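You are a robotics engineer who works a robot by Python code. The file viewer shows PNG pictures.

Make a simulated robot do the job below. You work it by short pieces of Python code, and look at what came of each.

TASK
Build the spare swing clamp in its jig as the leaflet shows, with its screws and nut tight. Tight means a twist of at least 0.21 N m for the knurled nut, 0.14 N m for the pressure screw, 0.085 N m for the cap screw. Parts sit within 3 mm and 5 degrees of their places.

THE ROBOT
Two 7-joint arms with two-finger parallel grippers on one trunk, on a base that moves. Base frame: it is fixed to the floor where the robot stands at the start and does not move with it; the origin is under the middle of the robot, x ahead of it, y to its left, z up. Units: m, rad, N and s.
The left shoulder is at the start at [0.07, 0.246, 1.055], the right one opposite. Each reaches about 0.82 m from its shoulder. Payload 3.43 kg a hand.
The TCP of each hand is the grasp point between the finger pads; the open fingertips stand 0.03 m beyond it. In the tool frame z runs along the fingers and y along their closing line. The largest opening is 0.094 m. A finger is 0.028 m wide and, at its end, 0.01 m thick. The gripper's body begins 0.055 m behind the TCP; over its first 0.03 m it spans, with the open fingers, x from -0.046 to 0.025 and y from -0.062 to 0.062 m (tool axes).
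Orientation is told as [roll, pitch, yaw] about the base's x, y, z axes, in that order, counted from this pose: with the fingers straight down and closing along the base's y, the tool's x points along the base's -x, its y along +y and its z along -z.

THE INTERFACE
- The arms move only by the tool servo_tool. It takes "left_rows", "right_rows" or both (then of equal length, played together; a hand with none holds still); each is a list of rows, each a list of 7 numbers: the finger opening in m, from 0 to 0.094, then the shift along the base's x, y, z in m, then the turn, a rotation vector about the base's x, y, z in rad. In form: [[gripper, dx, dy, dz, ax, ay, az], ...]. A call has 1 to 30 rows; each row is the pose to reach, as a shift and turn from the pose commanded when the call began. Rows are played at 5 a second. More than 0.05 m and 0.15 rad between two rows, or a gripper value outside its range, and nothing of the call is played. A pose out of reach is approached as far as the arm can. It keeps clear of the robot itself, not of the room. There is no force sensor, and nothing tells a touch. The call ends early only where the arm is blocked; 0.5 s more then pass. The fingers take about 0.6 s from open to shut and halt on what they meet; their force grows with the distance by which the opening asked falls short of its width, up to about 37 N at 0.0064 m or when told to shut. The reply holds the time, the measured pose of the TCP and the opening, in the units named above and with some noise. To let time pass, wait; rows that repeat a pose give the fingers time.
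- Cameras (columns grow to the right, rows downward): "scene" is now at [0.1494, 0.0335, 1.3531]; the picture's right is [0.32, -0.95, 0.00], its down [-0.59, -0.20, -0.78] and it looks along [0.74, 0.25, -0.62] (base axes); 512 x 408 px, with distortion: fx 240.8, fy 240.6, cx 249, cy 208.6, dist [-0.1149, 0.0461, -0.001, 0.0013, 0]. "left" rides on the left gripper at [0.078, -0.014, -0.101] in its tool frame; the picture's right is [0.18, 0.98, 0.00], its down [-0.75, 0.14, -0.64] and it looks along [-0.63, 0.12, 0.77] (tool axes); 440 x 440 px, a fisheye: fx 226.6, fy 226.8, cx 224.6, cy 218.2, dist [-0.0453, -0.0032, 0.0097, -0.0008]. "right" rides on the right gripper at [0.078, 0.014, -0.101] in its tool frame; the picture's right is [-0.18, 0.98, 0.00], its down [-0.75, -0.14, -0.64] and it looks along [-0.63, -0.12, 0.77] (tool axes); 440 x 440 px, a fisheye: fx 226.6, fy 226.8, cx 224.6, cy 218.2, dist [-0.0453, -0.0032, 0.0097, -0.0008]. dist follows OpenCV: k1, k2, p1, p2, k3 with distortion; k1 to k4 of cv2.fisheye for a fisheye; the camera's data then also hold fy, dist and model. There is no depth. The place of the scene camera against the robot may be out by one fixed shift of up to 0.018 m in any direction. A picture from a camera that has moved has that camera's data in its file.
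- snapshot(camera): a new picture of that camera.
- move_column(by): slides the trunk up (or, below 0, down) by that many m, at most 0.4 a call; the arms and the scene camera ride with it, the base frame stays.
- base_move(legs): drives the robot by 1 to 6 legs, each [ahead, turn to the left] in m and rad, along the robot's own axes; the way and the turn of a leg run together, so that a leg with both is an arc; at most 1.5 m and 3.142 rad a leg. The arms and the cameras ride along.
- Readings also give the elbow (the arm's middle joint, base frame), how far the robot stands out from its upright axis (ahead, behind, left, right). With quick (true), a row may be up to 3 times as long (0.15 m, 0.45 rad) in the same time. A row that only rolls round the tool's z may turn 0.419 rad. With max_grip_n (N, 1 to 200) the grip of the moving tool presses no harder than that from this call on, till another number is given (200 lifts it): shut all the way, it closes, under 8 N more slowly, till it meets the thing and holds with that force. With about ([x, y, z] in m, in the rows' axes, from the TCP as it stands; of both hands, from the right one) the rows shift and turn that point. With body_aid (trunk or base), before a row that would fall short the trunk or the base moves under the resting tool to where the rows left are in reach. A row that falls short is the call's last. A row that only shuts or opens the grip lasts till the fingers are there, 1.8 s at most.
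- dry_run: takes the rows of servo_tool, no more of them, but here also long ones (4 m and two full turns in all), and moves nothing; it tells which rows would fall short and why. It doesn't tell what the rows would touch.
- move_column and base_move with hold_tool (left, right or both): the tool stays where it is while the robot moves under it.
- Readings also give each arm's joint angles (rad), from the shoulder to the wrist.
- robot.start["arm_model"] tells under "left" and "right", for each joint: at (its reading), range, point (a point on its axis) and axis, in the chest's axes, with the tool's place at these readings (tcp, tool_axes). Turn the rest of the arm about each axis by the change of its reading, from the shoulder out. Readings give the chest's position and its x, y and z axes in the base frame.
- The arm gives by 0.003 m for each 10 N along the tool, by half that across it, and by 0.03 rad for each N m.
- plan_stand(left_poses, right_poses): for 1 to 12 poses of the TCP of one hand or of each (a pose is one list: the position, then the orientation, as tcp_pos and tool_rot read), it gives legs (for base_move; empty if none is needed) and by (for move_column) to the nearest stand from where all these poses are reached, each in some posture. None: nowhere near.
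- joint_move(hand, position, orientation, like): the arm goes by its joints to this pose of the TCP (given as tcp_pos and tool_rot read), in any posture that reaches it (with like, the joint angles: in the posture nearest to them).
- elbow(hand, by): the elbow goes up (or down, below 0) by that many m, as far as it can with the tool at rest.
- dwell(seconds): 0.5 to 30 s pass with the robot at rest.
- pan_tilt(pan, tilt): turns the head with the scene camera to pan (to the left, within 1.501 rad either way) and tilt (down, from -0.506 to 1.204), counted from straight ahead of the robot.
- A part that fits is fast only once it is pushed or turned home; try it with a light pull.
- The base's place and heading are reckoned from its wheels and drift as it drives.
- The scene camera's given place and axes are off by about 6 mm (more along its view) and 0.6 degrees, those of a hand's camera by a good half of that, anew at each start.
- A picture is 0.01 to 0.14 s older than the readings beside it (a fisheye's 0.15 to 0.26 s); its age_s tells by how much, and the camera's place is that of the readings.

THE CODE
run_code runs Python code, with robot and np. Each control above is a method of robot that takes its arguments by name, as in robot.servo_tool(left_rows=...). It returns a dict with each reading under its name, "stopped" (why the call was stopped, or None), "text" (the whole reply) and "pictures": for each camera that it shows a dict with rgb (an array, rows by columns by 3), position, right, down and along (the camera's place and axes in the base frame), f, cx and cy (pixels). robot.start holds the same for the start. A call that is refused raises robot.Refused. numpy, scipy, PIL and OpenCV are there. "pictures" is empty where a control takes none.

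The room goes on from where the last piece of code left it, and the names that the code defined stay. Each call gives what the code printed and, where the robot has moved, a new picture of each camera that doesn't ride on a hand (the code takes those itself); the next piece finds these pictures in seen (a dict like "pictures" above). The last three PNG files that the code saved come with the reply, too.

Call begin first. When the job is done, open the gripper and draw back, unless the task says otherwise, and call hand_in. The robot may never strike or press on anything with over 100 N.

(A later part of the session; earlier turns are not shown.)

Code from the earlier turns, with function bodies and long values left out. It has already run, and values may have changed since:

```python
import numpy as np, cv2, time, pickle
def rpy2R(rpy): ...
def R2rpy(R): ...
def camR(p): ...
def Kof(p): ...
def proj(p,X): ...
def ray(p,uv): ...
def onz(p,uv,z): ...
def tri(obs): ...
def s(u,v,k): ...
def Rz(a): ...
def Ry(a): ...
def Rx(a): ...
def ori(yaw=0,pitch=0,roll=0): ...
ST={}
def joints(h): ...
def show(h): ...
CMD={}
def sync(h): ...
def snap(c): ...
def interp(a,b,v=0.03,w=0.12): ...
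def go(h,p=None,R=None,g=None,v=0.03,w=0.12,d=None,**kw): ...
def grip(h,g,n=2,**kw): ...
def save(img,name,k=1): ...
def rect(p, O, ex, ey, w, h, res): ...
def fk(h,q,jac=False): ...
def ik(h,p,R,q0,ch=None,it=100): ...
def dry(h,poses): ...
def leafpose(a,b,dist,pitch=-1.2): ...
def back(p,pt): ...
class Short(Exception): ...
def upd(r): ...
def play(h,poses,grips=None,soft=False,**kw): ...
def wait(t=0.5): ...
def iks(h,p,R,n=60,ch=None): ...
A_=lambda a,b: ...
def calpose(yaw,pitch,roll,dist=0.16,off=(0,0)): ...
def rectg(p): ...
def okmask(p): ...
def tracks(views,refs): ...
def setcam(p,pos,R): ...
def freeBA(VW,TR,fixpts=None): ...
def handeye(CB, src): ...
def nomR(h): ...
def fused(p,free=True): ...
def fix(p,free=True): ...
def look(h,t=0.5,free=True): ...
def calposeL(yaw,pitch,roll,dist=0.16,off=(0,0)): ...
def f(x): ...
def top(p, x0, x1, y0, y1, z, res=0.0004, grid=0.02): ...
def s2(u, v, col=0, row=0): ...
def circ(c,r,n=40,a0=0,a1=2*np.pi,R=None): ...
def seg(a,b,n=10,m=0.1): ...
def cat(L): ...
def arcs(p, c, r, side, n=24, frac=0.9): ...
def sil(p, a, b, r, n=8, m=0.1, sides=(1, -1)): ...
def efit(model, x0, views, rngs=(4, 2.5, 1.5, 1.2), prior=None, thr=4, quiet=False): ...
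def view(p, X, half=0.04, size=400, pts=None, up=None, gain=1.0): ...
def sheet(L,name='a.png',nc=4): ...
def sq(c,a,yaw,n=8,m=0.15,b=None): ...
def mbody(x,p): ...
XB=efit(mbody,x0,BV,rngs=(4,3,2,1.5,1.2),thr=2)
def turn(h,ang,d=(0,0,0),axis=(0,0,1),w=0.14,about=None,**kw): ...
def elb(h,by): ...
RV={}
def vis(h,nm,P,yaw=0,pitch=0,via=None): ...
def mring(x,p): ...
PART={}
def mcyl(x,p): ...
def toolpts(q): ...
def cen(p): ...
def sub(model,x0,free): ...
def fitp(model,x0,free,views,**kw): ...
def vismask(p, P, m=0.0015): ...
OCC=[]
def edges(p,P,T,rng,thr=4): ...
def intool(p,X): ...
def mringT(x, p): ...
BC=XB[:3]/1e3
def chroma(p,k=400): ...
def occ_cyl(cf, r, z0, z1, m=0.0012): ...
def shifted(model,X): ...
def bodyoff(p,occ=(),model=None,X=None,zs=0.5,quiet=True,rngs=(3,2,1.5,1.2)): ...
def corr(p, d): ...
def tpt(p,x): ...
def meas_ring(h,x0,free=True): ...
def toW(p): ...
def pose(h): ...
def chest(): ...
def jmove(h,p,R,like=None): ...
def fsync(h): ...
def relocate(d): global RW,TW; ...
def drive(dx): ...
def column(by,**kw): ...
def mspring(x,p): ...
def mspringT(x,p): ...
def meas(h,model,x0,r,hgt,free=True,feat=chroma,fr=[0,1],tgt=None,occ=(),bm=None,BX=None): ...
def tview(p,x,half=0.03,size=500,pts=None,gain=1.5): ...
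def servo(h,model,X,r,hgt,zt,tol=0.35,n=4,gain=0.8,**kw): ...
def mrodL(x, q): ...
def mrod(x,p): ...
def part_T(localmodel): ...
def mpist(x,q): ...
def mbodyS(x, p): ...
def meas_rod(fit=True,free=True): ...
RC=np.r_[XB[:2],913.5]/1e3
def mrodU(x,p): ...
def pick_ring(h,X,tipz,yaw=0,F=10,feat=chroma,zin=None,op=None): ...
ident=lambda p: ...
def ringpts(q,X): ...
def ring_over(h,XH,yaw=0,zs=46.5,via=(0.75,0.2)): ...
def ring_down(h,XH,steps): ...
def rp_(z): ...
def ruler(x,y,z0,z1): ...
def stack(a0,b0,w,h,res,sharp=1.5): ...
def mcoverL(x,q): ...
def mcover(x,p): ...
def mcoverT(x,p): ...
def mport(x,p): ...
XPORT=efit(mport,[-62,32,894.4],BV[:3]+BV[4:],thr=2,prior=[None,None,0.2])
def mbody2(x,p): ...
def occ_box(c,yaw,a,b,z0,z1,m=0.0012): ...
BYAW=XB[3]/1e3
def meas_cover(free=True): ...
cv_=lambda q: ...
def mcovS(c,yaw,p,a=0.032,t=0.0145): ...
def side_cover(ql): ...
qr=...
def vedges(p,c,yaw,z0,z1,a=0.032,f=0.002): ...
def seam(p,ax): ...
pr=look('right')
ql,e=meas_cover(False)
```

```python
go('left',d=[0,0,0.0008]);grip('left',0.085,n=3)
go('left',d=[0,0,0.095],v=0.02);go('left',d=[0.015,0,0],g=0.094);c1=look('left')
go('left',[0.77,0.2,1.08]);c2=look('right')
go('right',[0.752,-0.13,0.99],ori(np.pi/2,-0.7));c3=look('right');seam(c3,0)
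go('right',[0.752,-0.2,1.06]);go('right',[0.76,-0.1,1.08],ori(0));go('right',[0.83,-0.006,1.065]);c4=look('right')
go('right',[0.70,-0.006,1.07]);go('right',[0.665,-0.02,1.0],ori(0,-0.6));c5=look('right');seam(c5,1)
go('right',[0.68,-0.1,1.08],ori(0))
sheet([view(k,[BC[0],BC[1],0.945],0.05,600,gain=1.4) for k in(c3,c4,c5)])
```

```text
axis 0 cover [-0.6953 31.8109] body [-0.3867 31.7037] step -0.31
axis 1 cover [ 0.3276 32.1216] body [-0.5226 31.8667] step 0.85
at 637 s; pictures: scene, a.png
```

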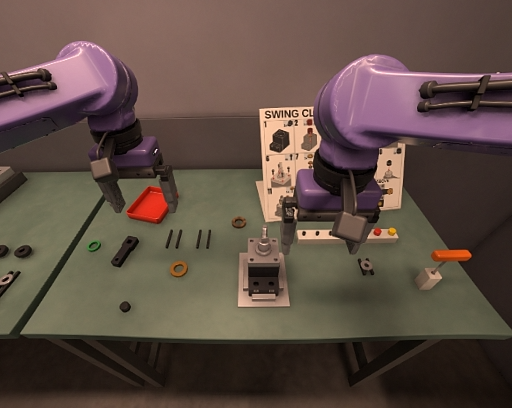

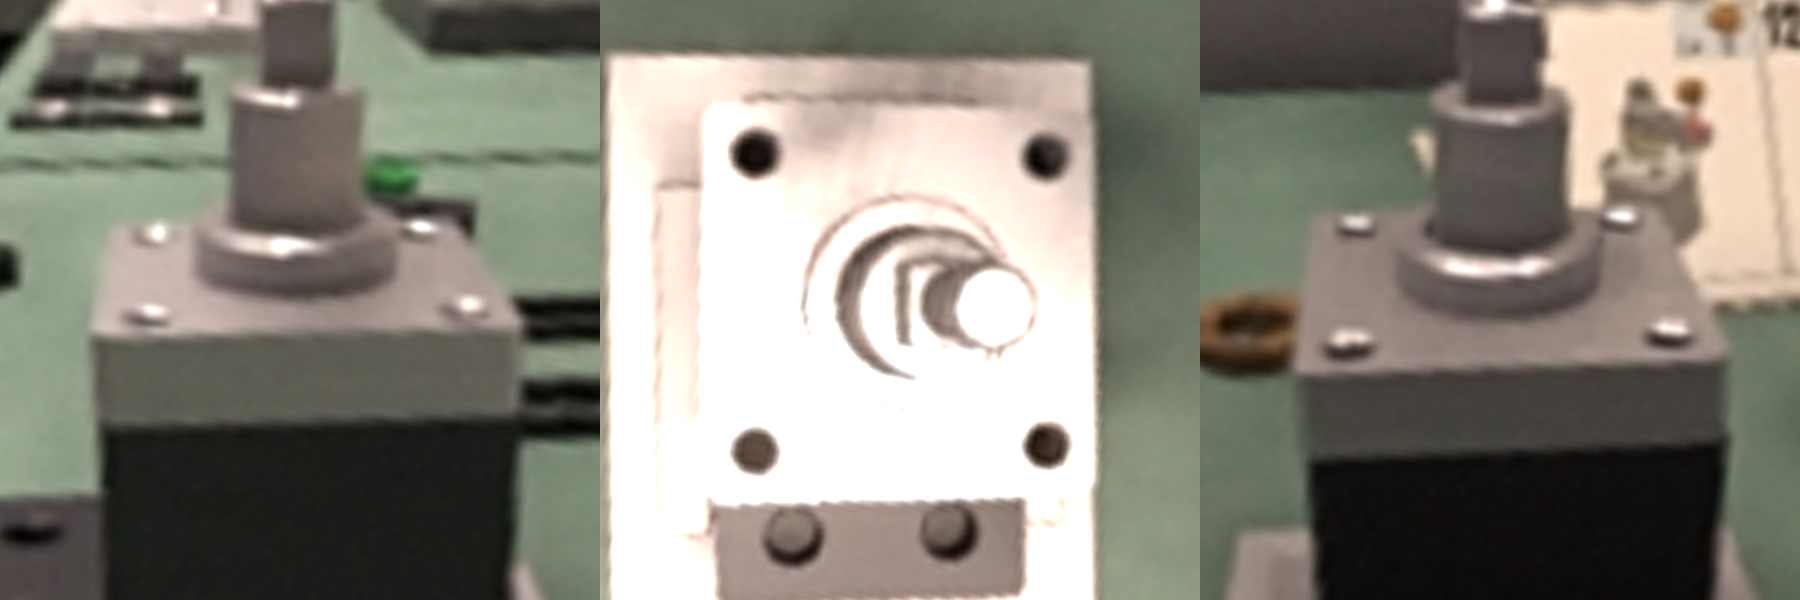

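```python
Rq=ori(BYAW,-0.8);Pq=BC+Rz(BYAW)@[-0.016,0,0.008]
go('right',Pq-Rq[:,2]*0.08+[0,0,0.02],Rq,g=0.085);go('right',Pq-Rq[:,2]*0.04,v=0.015);go('right',Pq,v=0.008)
def mcovtop(x,p):
    c=np.r_[XB[:2]+x[:2],XB[2]+x[3]]/1e3;P,T=mcoverL(np.r_[XB[3]+x[2],0,31.9,24,3.6,9,11.5],p);k=np.arange(len(P))<96;return P[k]+c,T[k]
p=look('right');print(p['fp']-Pq)
sheet([view(p,BC+[0,0,0.005],0.06,500,gain=1.5)])
grip('right',0.069,n=2);grip('right',0.0,n=6,max_grip_n=15);p2=look('right',free=False);print(p2['open'],(p2['fp']-p['fp'])*1e3)
grip('right',0.085,n=3);go('right',Pq-Rq[:,2]*0.07,v=0.015)
go('right',[0.665,-0.006,1.0],ori(0,-0.6));c5=look('right');seam(c5,1)
sheet([view(k,BC+[0,0,0.005],0.05,500,gain=1.5) for k in(p,p2,c5)])
```

```text
[ 0.0002 -0.0003 -0.0001]
0.0686 [-0.5192  0.9013  0.9503]
axis 1 cover [ 0.3706 32.042 ] body [ 0.4135 32.0226] step -0.04
at 650 s; pictures: scene, a.png
```

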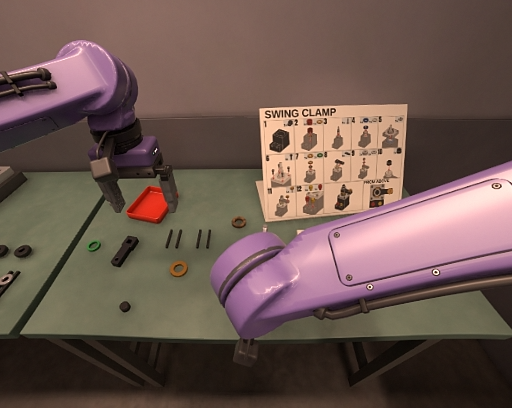

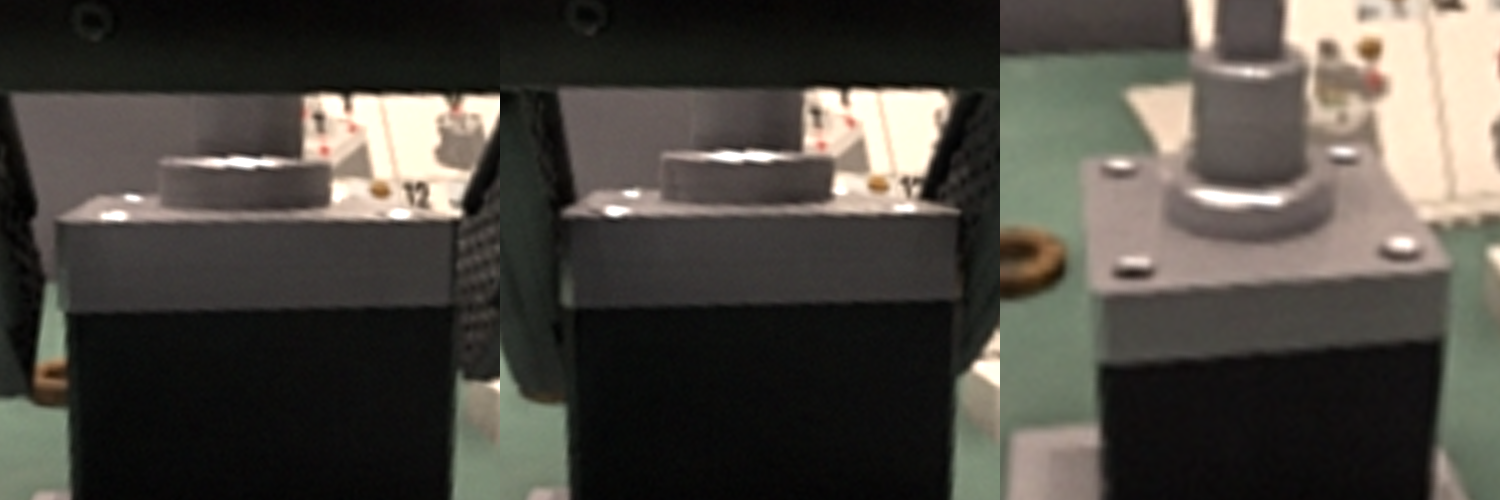

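```python
go('right',[0.665,-0.02,1.0],ori(0,-0.6));c6=look('right');seam(c6,1)
go('right',[0.665,-0.035,1.0],ori(0,-0.6));c7=look('right');seam(c7,1)
grip('right',0.069,n=2);print(ST['right_opening'],ST['time']);grip('right',0.0,n=6,max_grip_n=15);print(ST['right_opening'],ST['time']);wait(0.5);print(ST['right_opening'])
grip('right',0.094,n=2)
def prof(p,z0,z1):
    im=rect(p,[BC[0]-0.030,BC[1]+0.04,BC[2]+z1],[0,-1,0],[0,0,-1],0.08,z1-z0,0.0001);return im
save(np.vstack([np.hstack([prof(k,-0.012,0.016) for k in ks])*1.8 for ks in((c5,c6),(c7,p))]),'a.png')
```

```text
axis 1 cover [ 0.423  31.9655] body [ 0.5274 31.6433] step -0.10
axis 1 cover [ 0.0877 31.7958] body [ 0.5231 31.919 ] step -0.44
0.0686 653.6
0.0 658.2
0.0
at 660 s; pictures: scene, a.png
```

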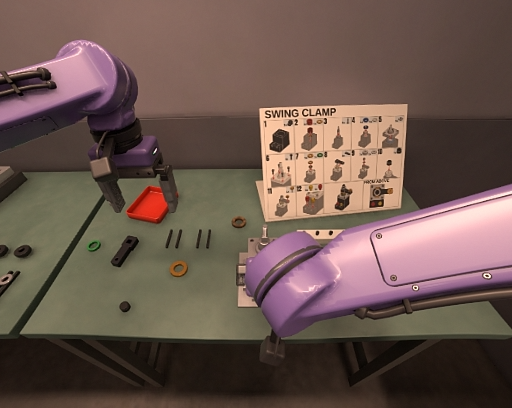

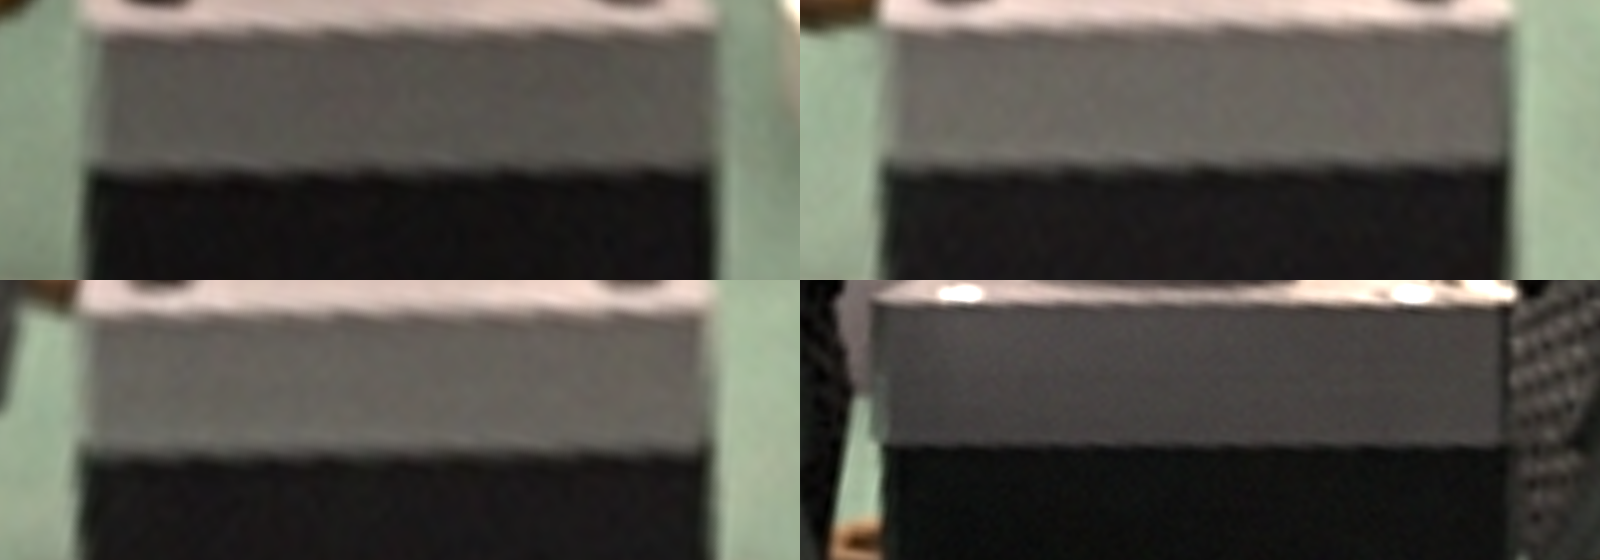

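```python
go('right',[0.68,-0.02,1.07],ori(0))
CV=[]
for yaw,off in[(0,0.05),(0,0.0),(1.0,0.02),(-0.7,0.03)]:
    go('right',BC+Rz(yaw)@[off,0,0.125],ori(yaw));CV.append(look('right'))
go('right',[0.76,-0.1,1.08],ori(0))
def mtop(x,p):
    # x: body dx,dy,dyaw | cover dx,dy,dyaw, top z, a, hole r
    cb=np.r_[XB[:2]+x[:2],0]/1e3;yb=(XB[3]+x[2])/1e3;R=Rz(yb)
    L=[circ(cb+R@[XB[10]/1e3,j*XB[11]/1e3,XB[12]/1e3],XB[13]/1e3,14) for j in(1,-1)]
    xf,w,zt=XPORT/1e3;c=cb+[0,0,zt]
    L+=[seg(c+R@[xf,-w,0],c+R@[xf,w,0],14)]+[seg(c+R@[xf,s_*w,0],c+R@[-0.036,s_*w,0],7) for s_ in(1,-1)]
    cc=np.r_[XB[:2]+x[3:5],x[6]]/1e3;yc=(XB[3]+x[5])/1e3;R=Rz(yc)
    L+=[sq(cc,x[7]/1e3,yc,14,0.1)]+[circ(cc+R@[i*.024,j*.024,0],x[8]/1e3,12) for i in(1,-1) for j in(1,-1)]
    return cat(L)
ROCC=[occ_cyl(RC,0.0115,0.037,0.066),occ_cyl(RC,0.009,0.066,0.082),occ_cyl(RC,0.005,0.08,0.11),occ_cyl(BC,0.0172,0.015,0.0235)]
def occ_self(p,P): return occ_box(BC,BYAW,0.031,0.031,-0.04,0.0145,m=0.002)(p,P)|(P[:,2]>0.94)
ROCC.append(occ_self)
OCC[:]=ROCC
XT=np.array([0,0,0,0,0,0,950.3,31.9,3.6])
for p in CV: fitp(mtop,XT,[0,1,2,3,4,5],[p],thr=2.5)
XT=fitp(mtop,XT,list(range(9)),CV,thr=2.5);OCC[:]=[]
sheet([view(p,BC+[-0.012,0,0.0],0.06,450,gain=1.2,pts=mtop(XT,p)[0]) for p in CV])
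```

```text
fit [-0.78  0.13  1.9  -0.73  0.26  3.32] med res 0.19 n 160 / 160
fit [-0.62  0.61  9.97 -0.56  0.4   7.4 ] med res 0.16 n 153 / 160
fit [-0.34  0.05 -0.22 -0.44  0.33  1.32] med res 0.21 n 143 / 160
fit [-0.96  0.48  2.93 -1.09  0.55  4.91] med res 0.12 n 154 / 160
fit [ -0.67   0.07  -1.29  -0.63   0.36   4.46 950.15  32.06   3.73] med res 0.20 n 613 / 640
at 674 s; pictures: scene, a.png
```

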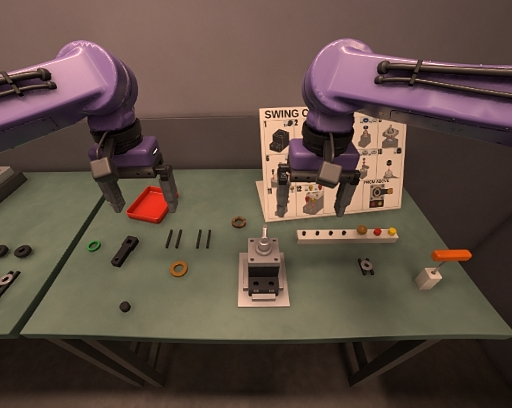

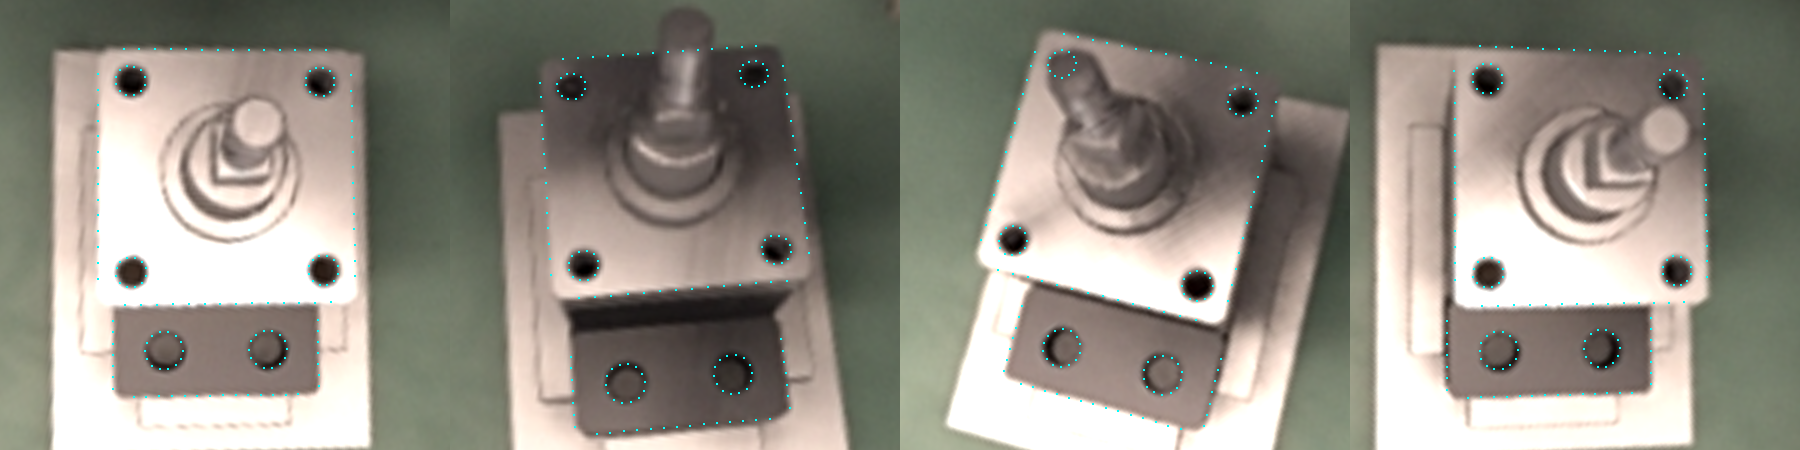

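```python
relocate([-0.65,0.35,0,3.0]);XT[:6]=0
vis('right','k1',[0.855,-0.175,0.945],0,via=1.05)
vis('right','k2',[0.80,-0.185,0.94],0,-0.5)
vis('right','k3',[0.80,-0.31,0.94],0,-0.5)
vis('right','k4',[0.86,-0.32,0.955],0,0)
go('right',[0.78,-0.28,1.05])
sheet([view(RV['k1'],[0.855,-0.175,0.885],0.075,800,gain=1.5)[200:600],view(RV['k2'],[0.855,-0.175,0.885],0.075,800,gain=1.5)[200:600],view(RV['k4'],[0.855,-0.32,0.89],0.075,800,gain=1.5)[200:600],view(RV['k3'],[0.855,-0.32,0.89],0.075,800,gain=1.5)[200:600]],nc=2)
```

```text
at 685 s; pictures: scene, a.png
```

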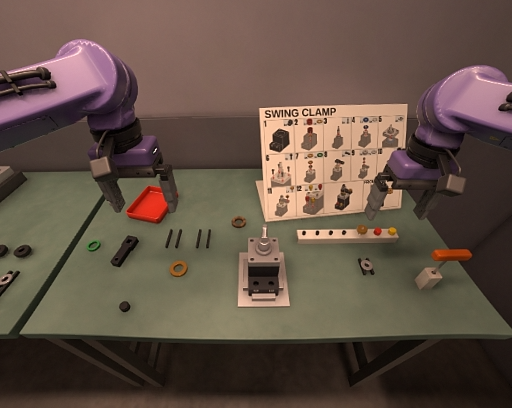

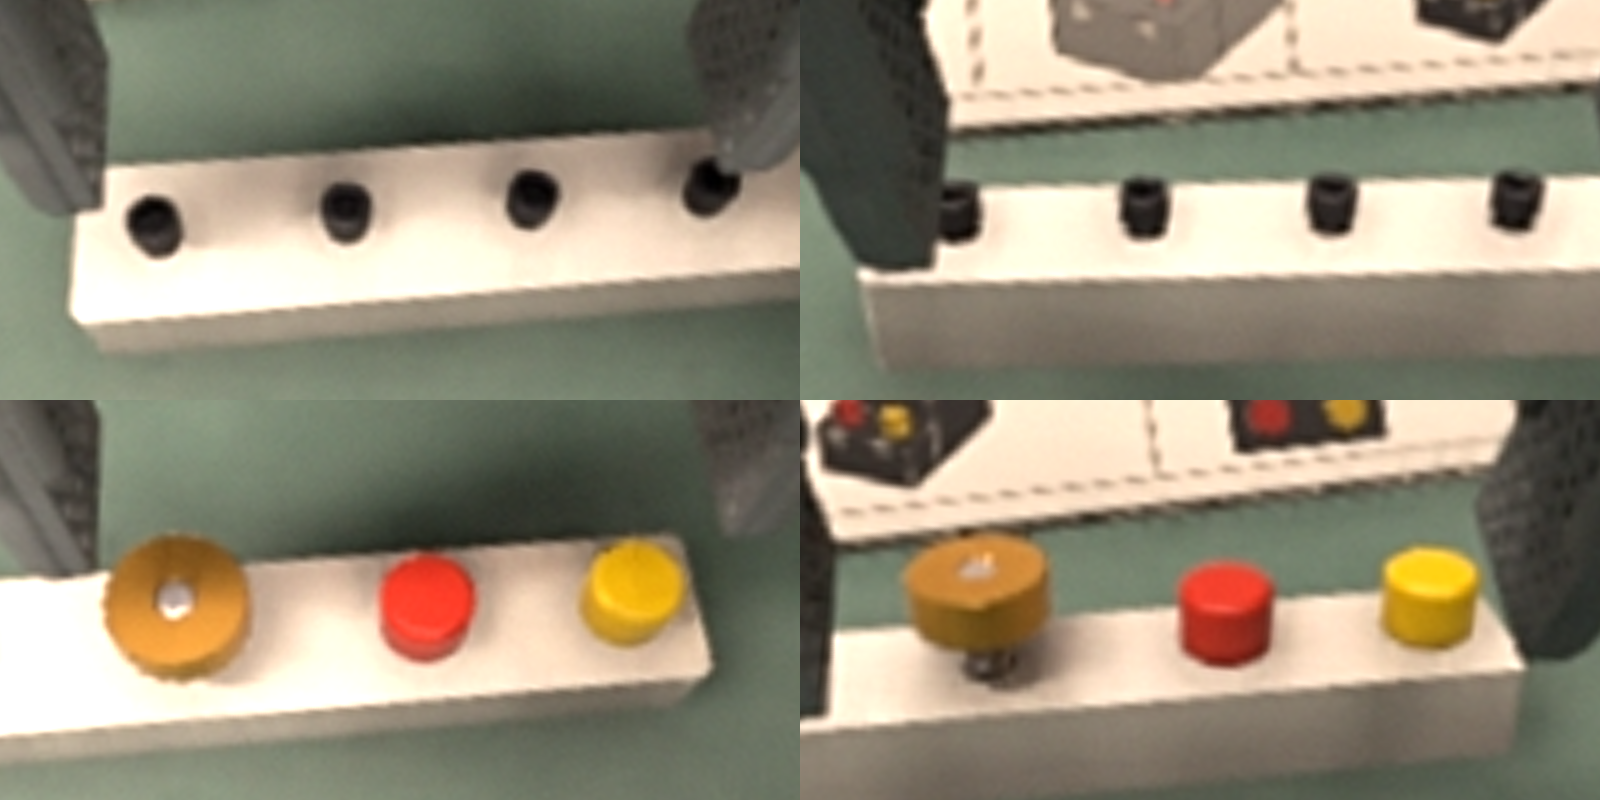

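```python
def vpix(p,X,half,size,u,v):
    # pixel of the source picture for a pixel of view()
    X=np.array(X,float);o=np.array(p['position']);d=X-o;d/=np.linalg.norm(d)
    up=np.array([0.5,0,1.]) if abs(d[2])>0.8 else np.array([0,0,1.])
    if abs(d[2])>0.8 and np.linalg.norm(np.cross(d,up))<0.6: up=np.array([1.,0,0])
    ex=np.cross(d,up);ex/=np.linalg.norm(ex);ey=np.cross(d,ex)
    return proj(p,X+ex*((u+.5)/size*2-1)*half+ey*((v+.5)/size*2-1)*half)[0]
def mcyl2(x,p):
    cx,cy,zt,zb,ro=np.array(x)/1e3
    return cat([arcs(p,[cx,cy,zt],ro,-1,12),arcs(p,[cx,cy,zb],ro,1,12),sil(p,[cx,cy,zb],[cx,cy,zt],ro,3,0.2)])
SCR=[]
for a,b in[((154,226),(160,211)),((346,213),(344,208)),((532,198),(532,204)),((711,186),(716,201))]:
    X,e=tri([(RV['k1'],vpix(RV['k1'],[0.855,-0.175,0.885],0.075,800,a[0],a[1]+200)),(RV['k2'],vpix(RV['k2'],[0.855,-0.175,0.885],0.075,800,b[0],b[1]+200))]);X=X*1e3
    SCR.append(efit(mcyl2,[X[0],X[1],X[2]+3,X[2]-3,4.8],[RV['k1'],RV['k2']],rngs=(2,1.5,1.2)))
for k,a,b,r,hh in[('press',(178,207),(178,192),13,5),('red',(427,207),(426,214),8.5,6),('yellow',(633,191),(630,197),8.5,6)]:
    X,e=tri([(RV['k4'],vpix(RV['k4'],[0.855,-0.32,0.89],0.075,800,a[0],a[1]+200)),(RV['k3'],vpix(RV['k3'],[0.855,-0.32,0.89],0.075,800,b[0],b[1]+200))]);X=X*1e3
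    PART[k]=efit(mcyl2,[X[0],X[1],X[2]+hh,X[2]-hh,r],[RV['k4'],RV['k3']],rngs=(3,2,1.5,1.2))
vis('right','t1',[0.74,-0.30,1.02],-np.pi/2+0.3,-0.3)
vis('right','t2',[0.72,-0.39,1.07],-0.3,0,via=1.08)
vis('right','t3',[0.66,-0.39,1.06],0,-0.3)
show('right')
sheet([view(RV[k],[0.725,-0.40,0.93],0.09,600,gain=1.3) for k in('t1','t2','t3')])
```

```text
fit [ 852.66 -129.86  889.02  880.85    4.44] med res 0.11 n 42 / 60
fit [ 853.32 -164.76  888.05  880.42    4.55] med res 0.18 n 60 / 60
fit [ 853.54 -199.89  887.81  880.46    4.48] med res 0.12 n 60 / 60
fit [ 853.3  -234.69  888.41  880.55    4.3 ] med res 0.13 n 49 / 60
fit [ 853.62 -280.13  900.78  891.29   12.35] med res 0.19 n 57 / 60
fit [ 854.07 -325.04  892.8   880.75    8.7 ] med res 0.11 n 60 / 60
fit [ 853.74 -364.68  893.52  880.92    8.48] med res 0.14 n 56 / 60
right [ 0.6608 -0.3894  1.0607] rpy [-0.003  -0.299  -0.0009] open 0.0936 q [ 2.709  1.714  1.084  2.232 -0.483 -2.464  1.525] t 694.8 stopped None
at 695 s; pictures: scene, a.png
```

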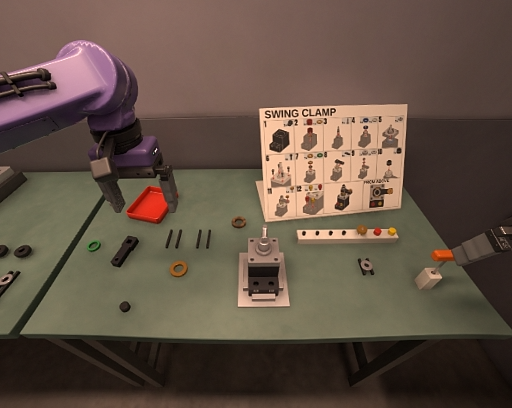

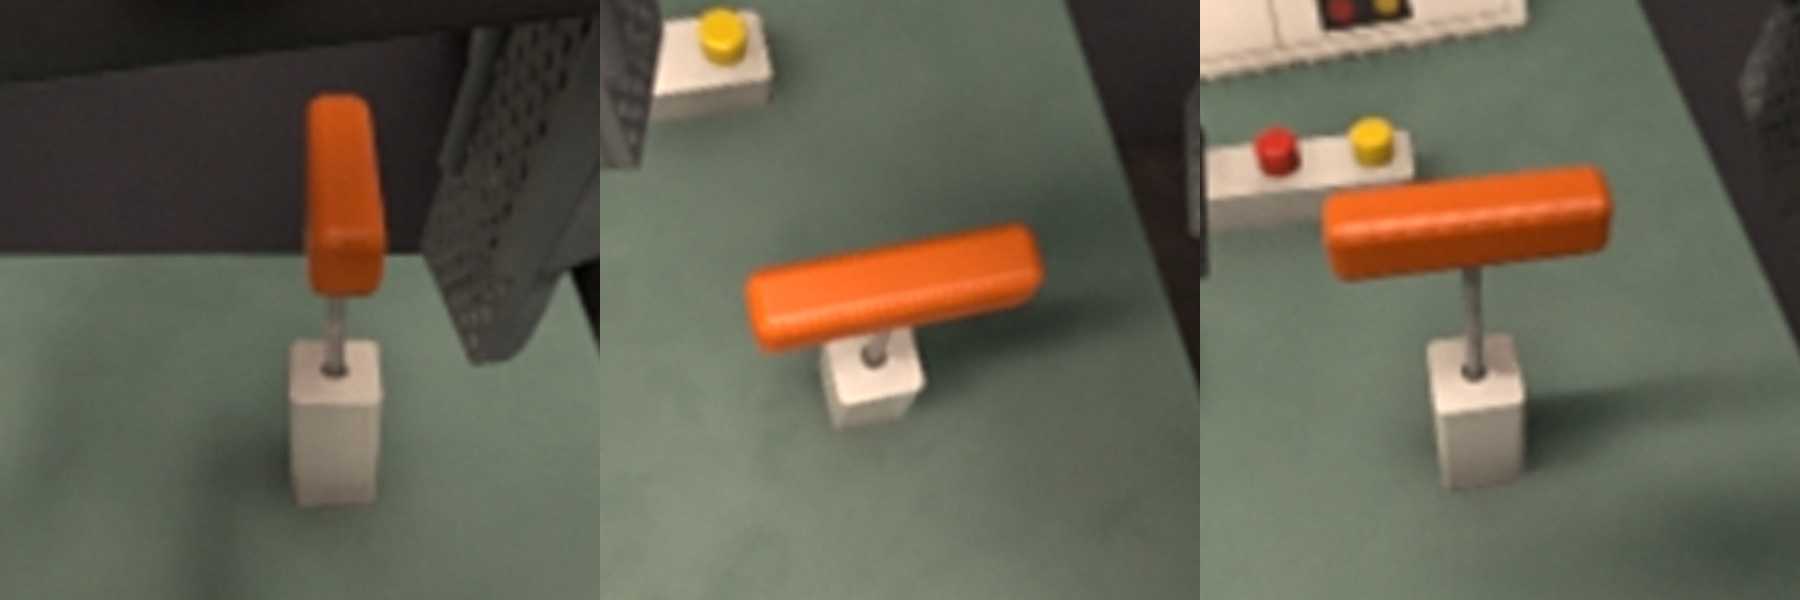

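```python
def mscrL(x,q):
    # origin: underside of head
    r,hh,rs,L=np.array(x)/1e3
    return cat([arcs(q,[0,0,hh],r,-1,10,0.6),arcs(q,[0,0,0],r,1,10,0.8)])
def mscrT(x,p): return part_T(mscrL)(p)(x,p)
def pick_screw(i,F=20):
    h='right';S=np.array([SCR[i][0],SCR[i][1],888.2,880.7,4.5]);c=S[:2]/1e3
    go(h,[c[0],c[1],0.96],ori(0),g=0.026);go(h,[c[0],c[1],0.918],v=0.01)
    p=look(h);x=fitp(mcyl2,S,[0,1],[p],rngs=(2.5,1.5,1.2))
    e=np.r_[x[:2]/1e3-p['fp'][:2],0.9122-p['fp'][2]];print('corr',e*1e3)
    go(h,d=e,v=0.002,g=0.016)
    grip(h,0.0,n=6,max_grip_n=F);p=look(h,free=False);print('closed',p['open'],p['fp']*1e3)
    xa=fitp(mscrT,[0,0,p['fp'][2]*1e3-880.7,0,0,4.5,7.5,3,20],[0,1],[p],rngs=(2.5,1.5,1.2))
    go(h,d=[0,0,0.03],v=0.004);go(h,d=[0,0,0.01]);p2=look(h);print('open',p2['open'])
    return xa,p,p2
go('right',[0.76,-0.25,1.08],ori(0))
XSC,p,p2=pick_screw(0)
go('right',[0.78,-0.16,0.97]);p3=look('right')
sheet([tview(q,[0,0,36],0.02,500,pts=mscrT(XSC,q)[0],gain=2) for q in(p,p2,p3)])
```

```text
fit [ 853.59 -129.91] med res 0.20 n 30 / 30
corr [ 1.1935 -0.1602 -6.0339]
closed 0.0085 [ 854.8552 -129.1201  912.4801]
fit [ 0.62 -1.58] med res 0.10 n 3 / 20
open 0.0085
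at 710 s; pictures: scene, a.png
```

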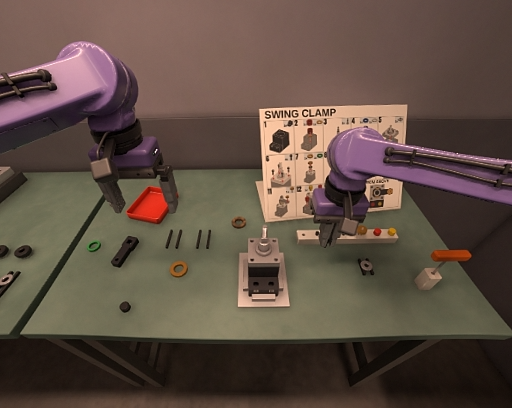

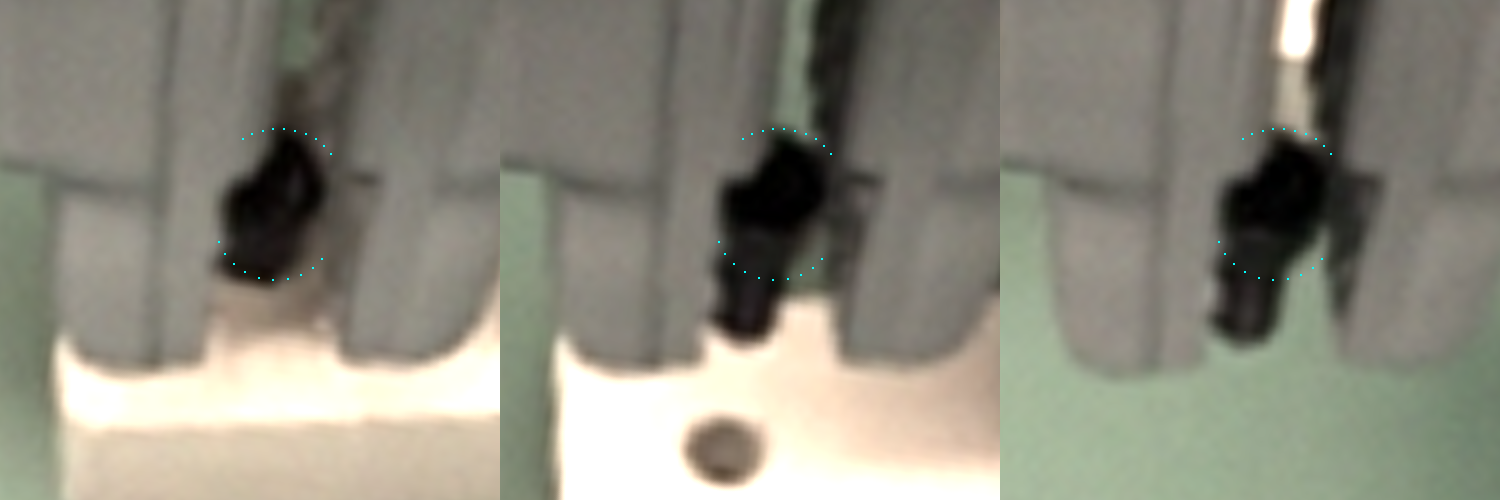

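```python
go('right',[0.68,-0.14,1.0],ori(0))
go('left',[0.68,0.2,1.06],ori(-np.pi/2,-0.5));go('left',[0.68,0.06,1.03],ori(-np.pi/2,-0.9));go('left',[0.675,-0.02,1.0],ori(-np.pi/2,-0.95)) if 0 else None
print(dry('left',[([0.665,-0.01,1.01],ori(-np.pi/2,-0.95))]))
go('right',[0.665,-0.12,1.0]);go('left',[0.665,-0.01,1.01],ori(-np.pi/2,-0.95))
pr=look('right');pl=look('left')
def mfing(x,p):
    # near finger's side edges and tip, of the hand of picture pr
    f=lambda v: pr['fp']+pr['fR']@(np.array(v)/1e3)+np.array([x[0],0,x[1]])/1e3
    y=pr['open']*500
    return cat([seg(f([s_*x[2],y+5,12]),f([s_*x[2],y+5,28]),10) for s_ in(1,-1)]+[seg(f([s_*5,y+2,30]),f([s_*12,y+2,30]),5) for s_ in(1,-1)])
xf=efit(mfing,[0,0,14],[pl],thr=2)
pl2=dict(pl);pl2['position']=pl['position']-np.array([xf[0],0,xf[1]])/1e3
def mshank(x,q):
    rs,L=np.array(x)/1e3
    return cat([sil(q,[0,0,-L],[0,0,-0.002],rs,10),arcs(q,[0,0,-L],rs,1,6,0.6)])
m=part_T(mshank)(pr)
x=fitp(m,[1,0,31.8,0,0,3,20],[0,4,5,6],[pl2],thr=2,rngs=(5,3,2,1.5));x2=fitp(m,x,[0,1],[pr],thr=2,rngs=(2.5,1.5))
sheet([view(pl2,tpt(pr,[0,0,35]),0.025,600,gain=1.5,pts=[((0,255,255),m(x,pl2)[0]),((255,255,0),mfing([0,0,xf[2]],pl2)[0])]),tview(pr,[0,0,38],0.02,600,pts=m(x,pr)[0],gain=2)])
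```

```text
every row is in reach
fit [ 0.87  1.78 14.74] med res 0.19 n 30 / 30
fit [  1.35 -13.61   2.39  19.53] med res 0.18 n 26 / 26
fit [-0.56 -0.94] med res 0.10 n 9 / 26
at 720 s; pictures: scene, a.png
```

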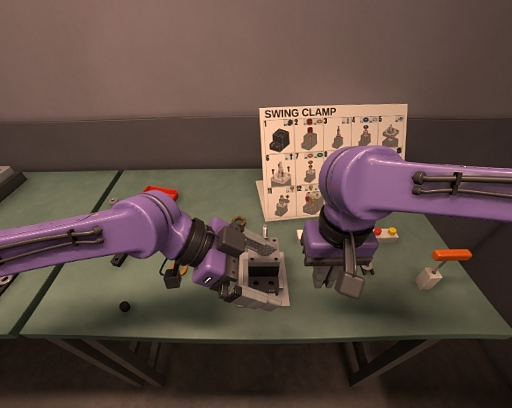

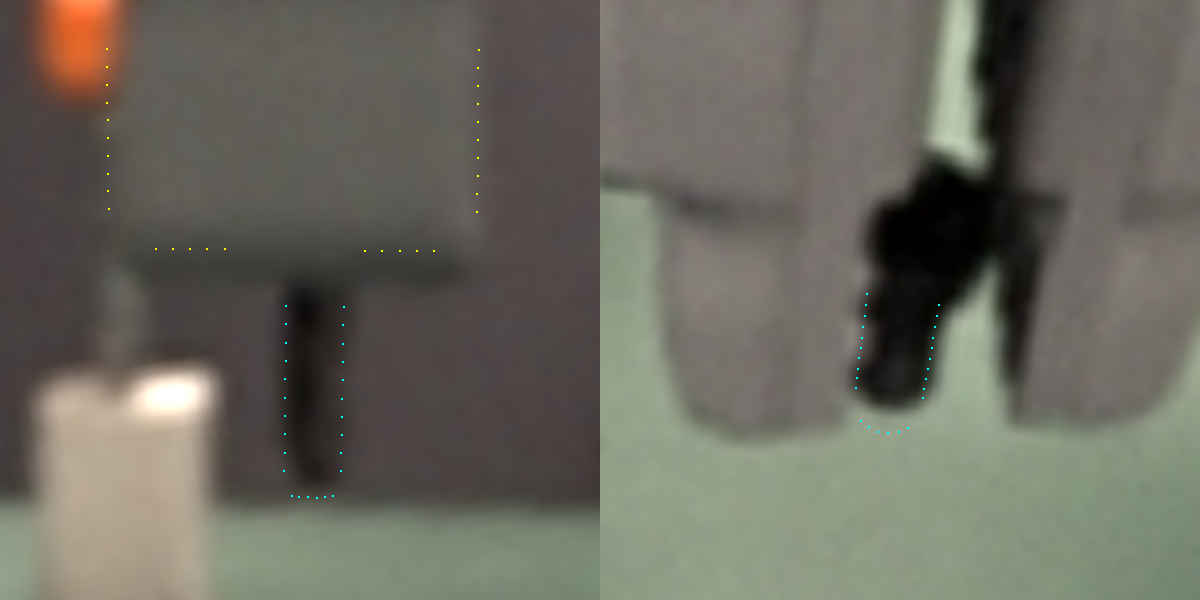

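```python
go('left',[0.67,0.1,1.05],ori(-np.pi/2,-0.7));go('left',[0.70,0.24,1.08],ori(-0.5,0))
HOLE={k:np.r_[(BC+Rz(BYAW)@[i*0.024,j*0.024,0])[:2],0.95015] for k,(i,j) in {'FR':(-1,-1),'FL':(-1,1),'BR':(1,-1),'BL':(1,1)}.items()}
HYAW={'FR':np.pi/4,'FL':-np.pi/4,'BR':3*np.pi/4,'BL':5*np.pi/4}
DONE=[]
def topoff(p,occ=(),zs=0.5,quiet=True):
    oc=ROCC+list(occ)+[occ_cyl(HOLE[k],0.005,0,0.011) for k in DONE]
    return bodyoff(p,oc,mtop,XT,zs=zs,quiet=quiet)
def meas_tip(h,tip,tgt,free=True,occ=None,pr=True):
    p=look(h,free=free);c=tpt(p,tip)
    d=topoff(p,[occ_cyl(c,0.004,0,0.016),occ_cyl(c,0.0055,0.014,0.024)] if occ is None else occ(p));q=corr(p,d);e=(tpt(q,tip)-tgt)*1e3
    if pr: print('d',np.round(d,2),'err',np.round(e,2),'cmd',np.round(CMD[h][0]*1e3,2),'lag %.1f'%((p['fp'][2]-CMD[h][0][2])*1e3))
    return q,e
def servo_tip(h,tip,tgt,zt,tol=0.35,n=4,gain=0.6,occ=None):
    for i in range(n):
        q,e=meas_tip(h,tip,tgt,occ=occ)
        if np.hypot(*e[:2])<tol and abs(e[2]-zt)<1.0 or i==n-1: break
        g=gain if np.hypot(*e[:2])<1.5 else 1
        go(h,d=np.array([-e[0]*g,-e[1]*g,zt-e[2]])/1e3,v=0.004)
    return q,e
YAW={'right':0.0}
def yaw_to(h,y,d=(0,0,0)):
    cur=R2rpy(CMD[h][1])[2];cur+=2*np.pi*np.round((YAW[h]-cur)/(2*np.pi));turn(h,y-cur,d=d);YAW[h]=y
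def screw_over(k,tip):
    h='right';go(h,[CMD[h][0][0],CMD[h][0][1],1.085])
    R=ori(HYAW[k]+BYAW);P=HOLE[k]-R@np.array(tip)/1e3
    go(h,[P[0],P[1],1.085]);yaw_to(h,HYAW[k]+BYAW);go(h,P+[0,0,0.015],v=0.012);go(h,P+[0,0,0.004],v=0.004)
    return servo_tip(h,tip,HOLE[k],2.5)
TIP=[1.4,-0.1,47.3]
q,e=screw_over('FR',TIP);show('right')
sheet([view(q,HOLE['FR']+[0,0,0.01],0.05,600,gain=1.3,pts=mtop(XT,q)[0]),tview(q,TIP,0.015,600,pts=circ(tpt(q,TIP),0.0027,20)[0])])
```

```text
d [-0.57 -0.31 -0.12 -1.97] err [ 0.4  -0.34  4.19] cmd [ 729.49  -43.46 1001.45] lag 0.1
d [-0.18  0.06 -0.01  0.41] err [-0.07 -0.51  2.72] cmd [729.25 -43.26 999.76] lag 0.4
d [-0.14 -0.52 -0.08 -3.71] err [0.36 0.89 2.37] cmd [729.29 -42.95 999.55] lag 0.2
d [-0.18 -0.14 -0.1  -0.86] err [-0.64 -0.12  2.2 ] cmd [729.08 -43.49 999.68] lag -0.1
right [ 0.7289 -0.0437  0.9993] rpy [0.     0.     0.7891] open 0.0084 q [ 2.044  0.497  1.407  1.817 -0.56  -1.866  1.08 ] t 735.4 stopped None
at 735 s; pictures: scene, a.png
```

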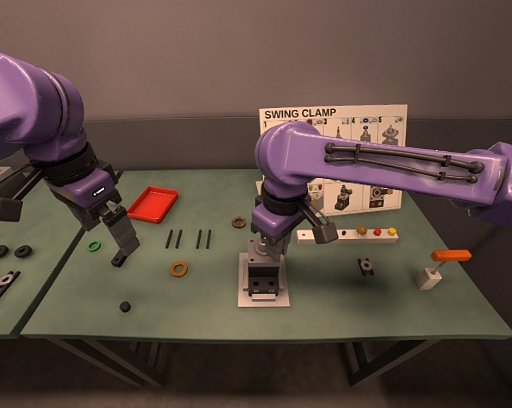

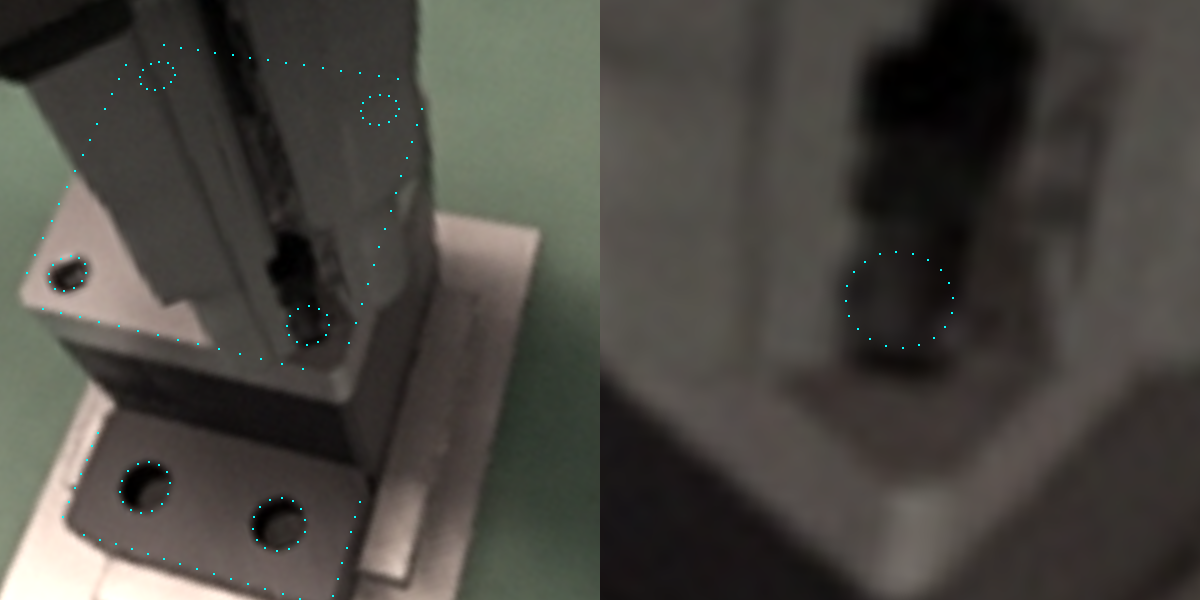

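```python
def lower(h,tip,tgt,steps,maxlag=2.2,v=0.0015,occ=None):
    for dz in steps:
        go(h,d=[0,0,dz/1e3],v=v);q,e=meas_tip(h,tip,tgt,free=False,occ=occ)
        p,_=pose(h)
        if (0.5*(q['tp'][2]+q['fp'][2])-CMD[h][0][2])*1e3>maxlag: print('stopped by contact');break
    return q,e
go('right',[0.7293,-0.04325,0.9985],v=0.002)
q,e=lower('right',TIP,HOLE['FR'],(-2,-2,-3,-3,-2,-1.5,-1.5,-1.5))
sheet([view(q,HOLE['FR']+[0,0,0.01],0.05,500,gain=1.8,pts=mtop(XT,q)[0]),tview(q,[0,0,35],0.02,500,gain=2.5)])
```

```text
d [-0.63 -0.61 -0.23 -0.29] err [ 0.21  0.28 -1.2 ] cmd [729.3  -43.25 996.5 ] lag -0.5
d [ 0.24 -0.43  0.03 -1.34] err [ 0.19  0.16 -2.29] cmd [729.3  -43.25 994.5 ] lag 0.7
d [-0.13 -0.01  0.15 -1.34] err [ 0.7   0.27 -5.5 ] cmd [729.3  -43.25 991.5 ] lag 0.6
d [-0.7   0.04  0.13  0.12] err [ 0.1   0.51 -8.82] cmd [729.3  -43.25 988.5 ] lag 0.3
d [-0.2   0.12 -0.08 -1.66] err [  0.21   0.67 -10.94] cmd [729.3  -43.25 986.5 ] lag -0.1
d [ 0.1   0.15 -0.07 -1.43] err [  0.29   0.33 -11.88] cmd [729.3  -43.25 985.  ] lag 0.5
d [-0.89 -0.71 -0.09 -3.17] err [  0.53   0.23 -12.98] cmd [729.3  -43.25 983.5 ] lag 0.9
d [-0.74 -0.63 -0.14 -3.02] err [  0.47   0.12 -12.95] cmd [729.3  -43.25 982.  ] lag 2.4
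stopped by contact
at 746 s; pictures: scene, a.png
```

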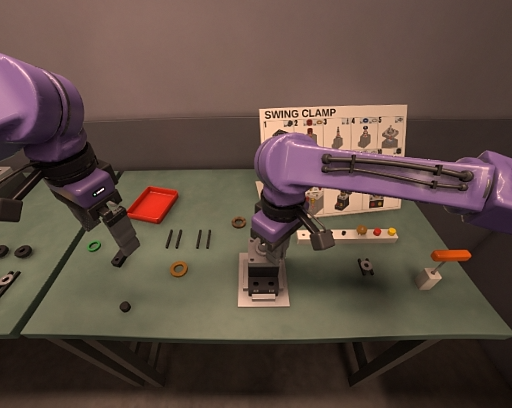

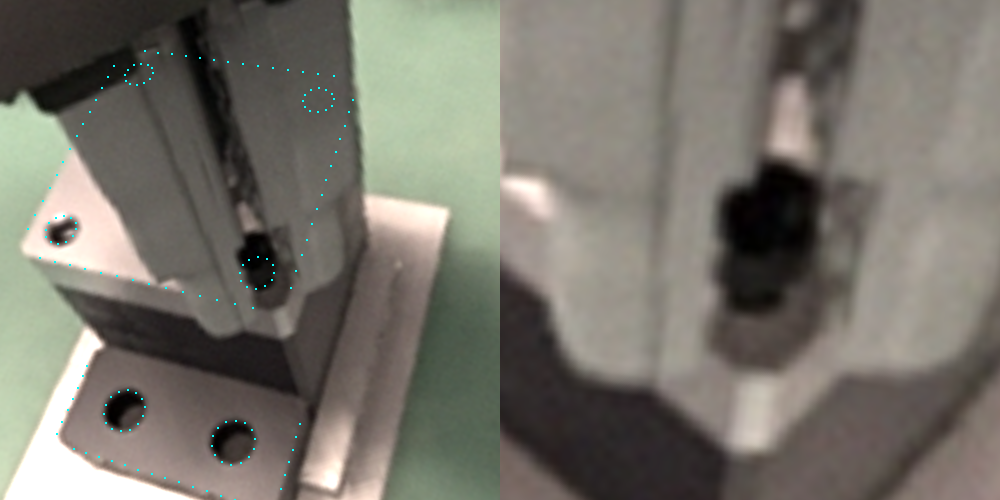

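```python
def screw_release(k):
    go('right',d=[0,0,0.002]);grip('right',0.02,n=3);go('right',d=[0,0,0.02],v=0.006);go('right',[CMD['right'][0][0],CMD['right'][0][1],1.085],v=0.02)
    DONE.append(k);p=look('right');yaw_to('right',0.0);return p
def tip_own(p,tipz):
    m=part_T(mshank)(p);x0=[1,-0.1,tipz-16,0,0,2.7,16]
    global vismask
    _v=vismask;vismask=lambda p,P,m=0:np.ones(len(P),bool)
    try:
        mm=lambda x,q:(lambda PT:(PT[0][-6:],PT[1][-6:]))(m(x,q))
        x=fitp(mm,x0,[0],[p],thr=2,rngs=(3,2,1.5),quiet=True)
    finally: vismask=_v
    return x,m
print('ref screw',tip_own(pr,47.3)[0][:2])
pa=screw_release('FR')
go('right',[0.82,-0.15,1.05])
XSC,p,p2=pick_screw(1)
go('right',[0.76,-0.16,0.97]);p3=look('right');tz=p['fp'][2]*1e3-880.7+15.5
x,m=tip_own(p3,tz);print(x[:3],'expected from poses',p['fp'][0]*1e3-SCR[1][0])
sheet([view(pa,BC+[0,0,0.02],0.045,500,gain=1.3),tview(p3,[0,0,38],0.02,500,pts=m(x,p3)[0],gain=2)])
```

```text
ref screw [ 0.9279 -0.1   ]
fit [ 853.51 -165.46] med res 0.17 n 30 / 30
corr [ 0.0799 -0.3443 -6.2358]
closed 0.0087 [ 853.3679 -164.134   911.9674]
fit [-0.55 -0.21] med res 0.00 n 2 / 20
open 0.0087
[-0.2428 -0.1    30.7674] expected from poses 0.049703180062806496
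at 766 s; pictures: scene, a.png
```

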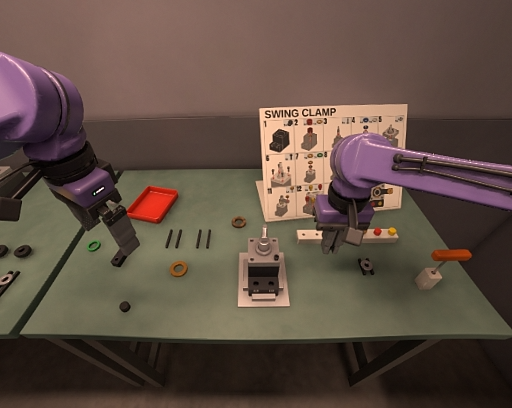

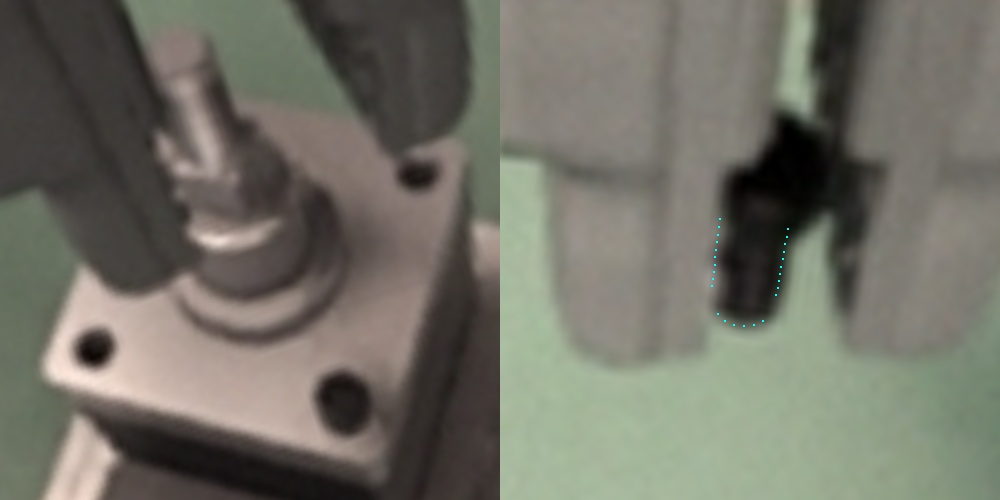

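```python
def screw_in(k,TIP):
    h='right';go(h,[CMD[h][0][0],CMD[h][0][1],1.085])
    R=ori(HYAW[k]+BYAW);P=HOLE[k]-R@np.array(TIP)/1e3
    go(h,[P[0],P[1],1.085]);yaw_to(h,HYAW[k]+BYAW);go(h,P+[0,0,0.015],v=0.012);go(h,P+[0,0,0.006],v=0.004)
    est=[]
    for i in range(3):
        q,e=meas_tip(h,TIP,HOLE[k]);est.append(CMD[h][0][:2]-e[:2]/1e3)
        go(h,np.r_[np.mean(est,0),CMD[h][0][2]-0.0015],v=0.002)
    show(h)
    q,e=lower(h,TIP,HOLE[k],(-2,-2,-2,-3,-3,-2,-1.5,-1.5,-1.5))
    return q,e
TIP=[x[0]+0.4,-0.1,tz]
q,e=screw_in('BL',TIP)
sheet([view(q,HOLE['BL']+[0,0,0.01],0.05,500,gain=1.8,pts=mtop(XT,q)[0]),tview(q,[0,0,35],0.02,500,gain=2.5)])
```

```text
d [ 0.32  0.89 -0.06 -0.21] err [ 0.37 -0.92  6.18] cmd [ 776.21    3.61 1002.92] lag 0.1
d [ 0.2   0.67 -0.16  0.98] err [-0.47  0.04  4.66] cmd [ 775.83    4.54 1001.42] lag -0.0
d [ 0.3   0.2  -0.06 -0.01] err [-0.35  0.71  3.19] cmd [776.07   4.51 999.92] lag 0.1
right [0.7772 0.0031 0.9983] rpy [-0.003   0.     -2.3509] open 0.0087 q [ 1.623  0.269  1.838  1.52  -0.656 -2.353 -1.794] t 781.7 stopped None
d [ 0.56  0.72 -0.04  0.1 ] err [ 0.02 -0.19 -0.13] cmd [776.18   4.28 996.42] lag 0.3
d [ 0.65  1.   -0.05  0.03] err [ 0.33  0.39 -2.2 ] cmd [776.18   4.28 994.42] lag 0.3
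d [ 0.15  0.72 -0.03  0.02] err [ 0.38 -0.26 -4.24] cmd [776.18   4.28 992.42] lag 0.2
d [ 0.93  0.35 -0.03  0.1 ] err [ 0.05  0.18 -6.87] cmd [776.18   4.28 989.42] lag 0.6
d [ 1.22  1.06 -0.04  0.05] err [ -0.63   0.15 -11.13] cmd [776.18   4.28 986.42] lag -0.7
d [ 0.78  0.04 -0.04  0.08] err [ -0.28   1.14 -11.88] cmd [776.18   4.28 984.42] lag 0.6
d [ 0.95  0.17 -0.03  0.01] err [  0.24  -0.   -14.41] cmd [776.18   4.28 982.92] lag -0.4
d [ 1.06  0.25 -0.03  0.  ] err [  0.21  -0.14 -14.48] cmd [776.18   4.28 981.42] lag 1.0
d [ 1.11  0.08 -0.02 -0.01] err [  0.24  -0.06 -14.45] cmd [776.18   4.28 979.92] lag 2.5
stopped by contact
at 792 s; pictures: scene, a.png
```

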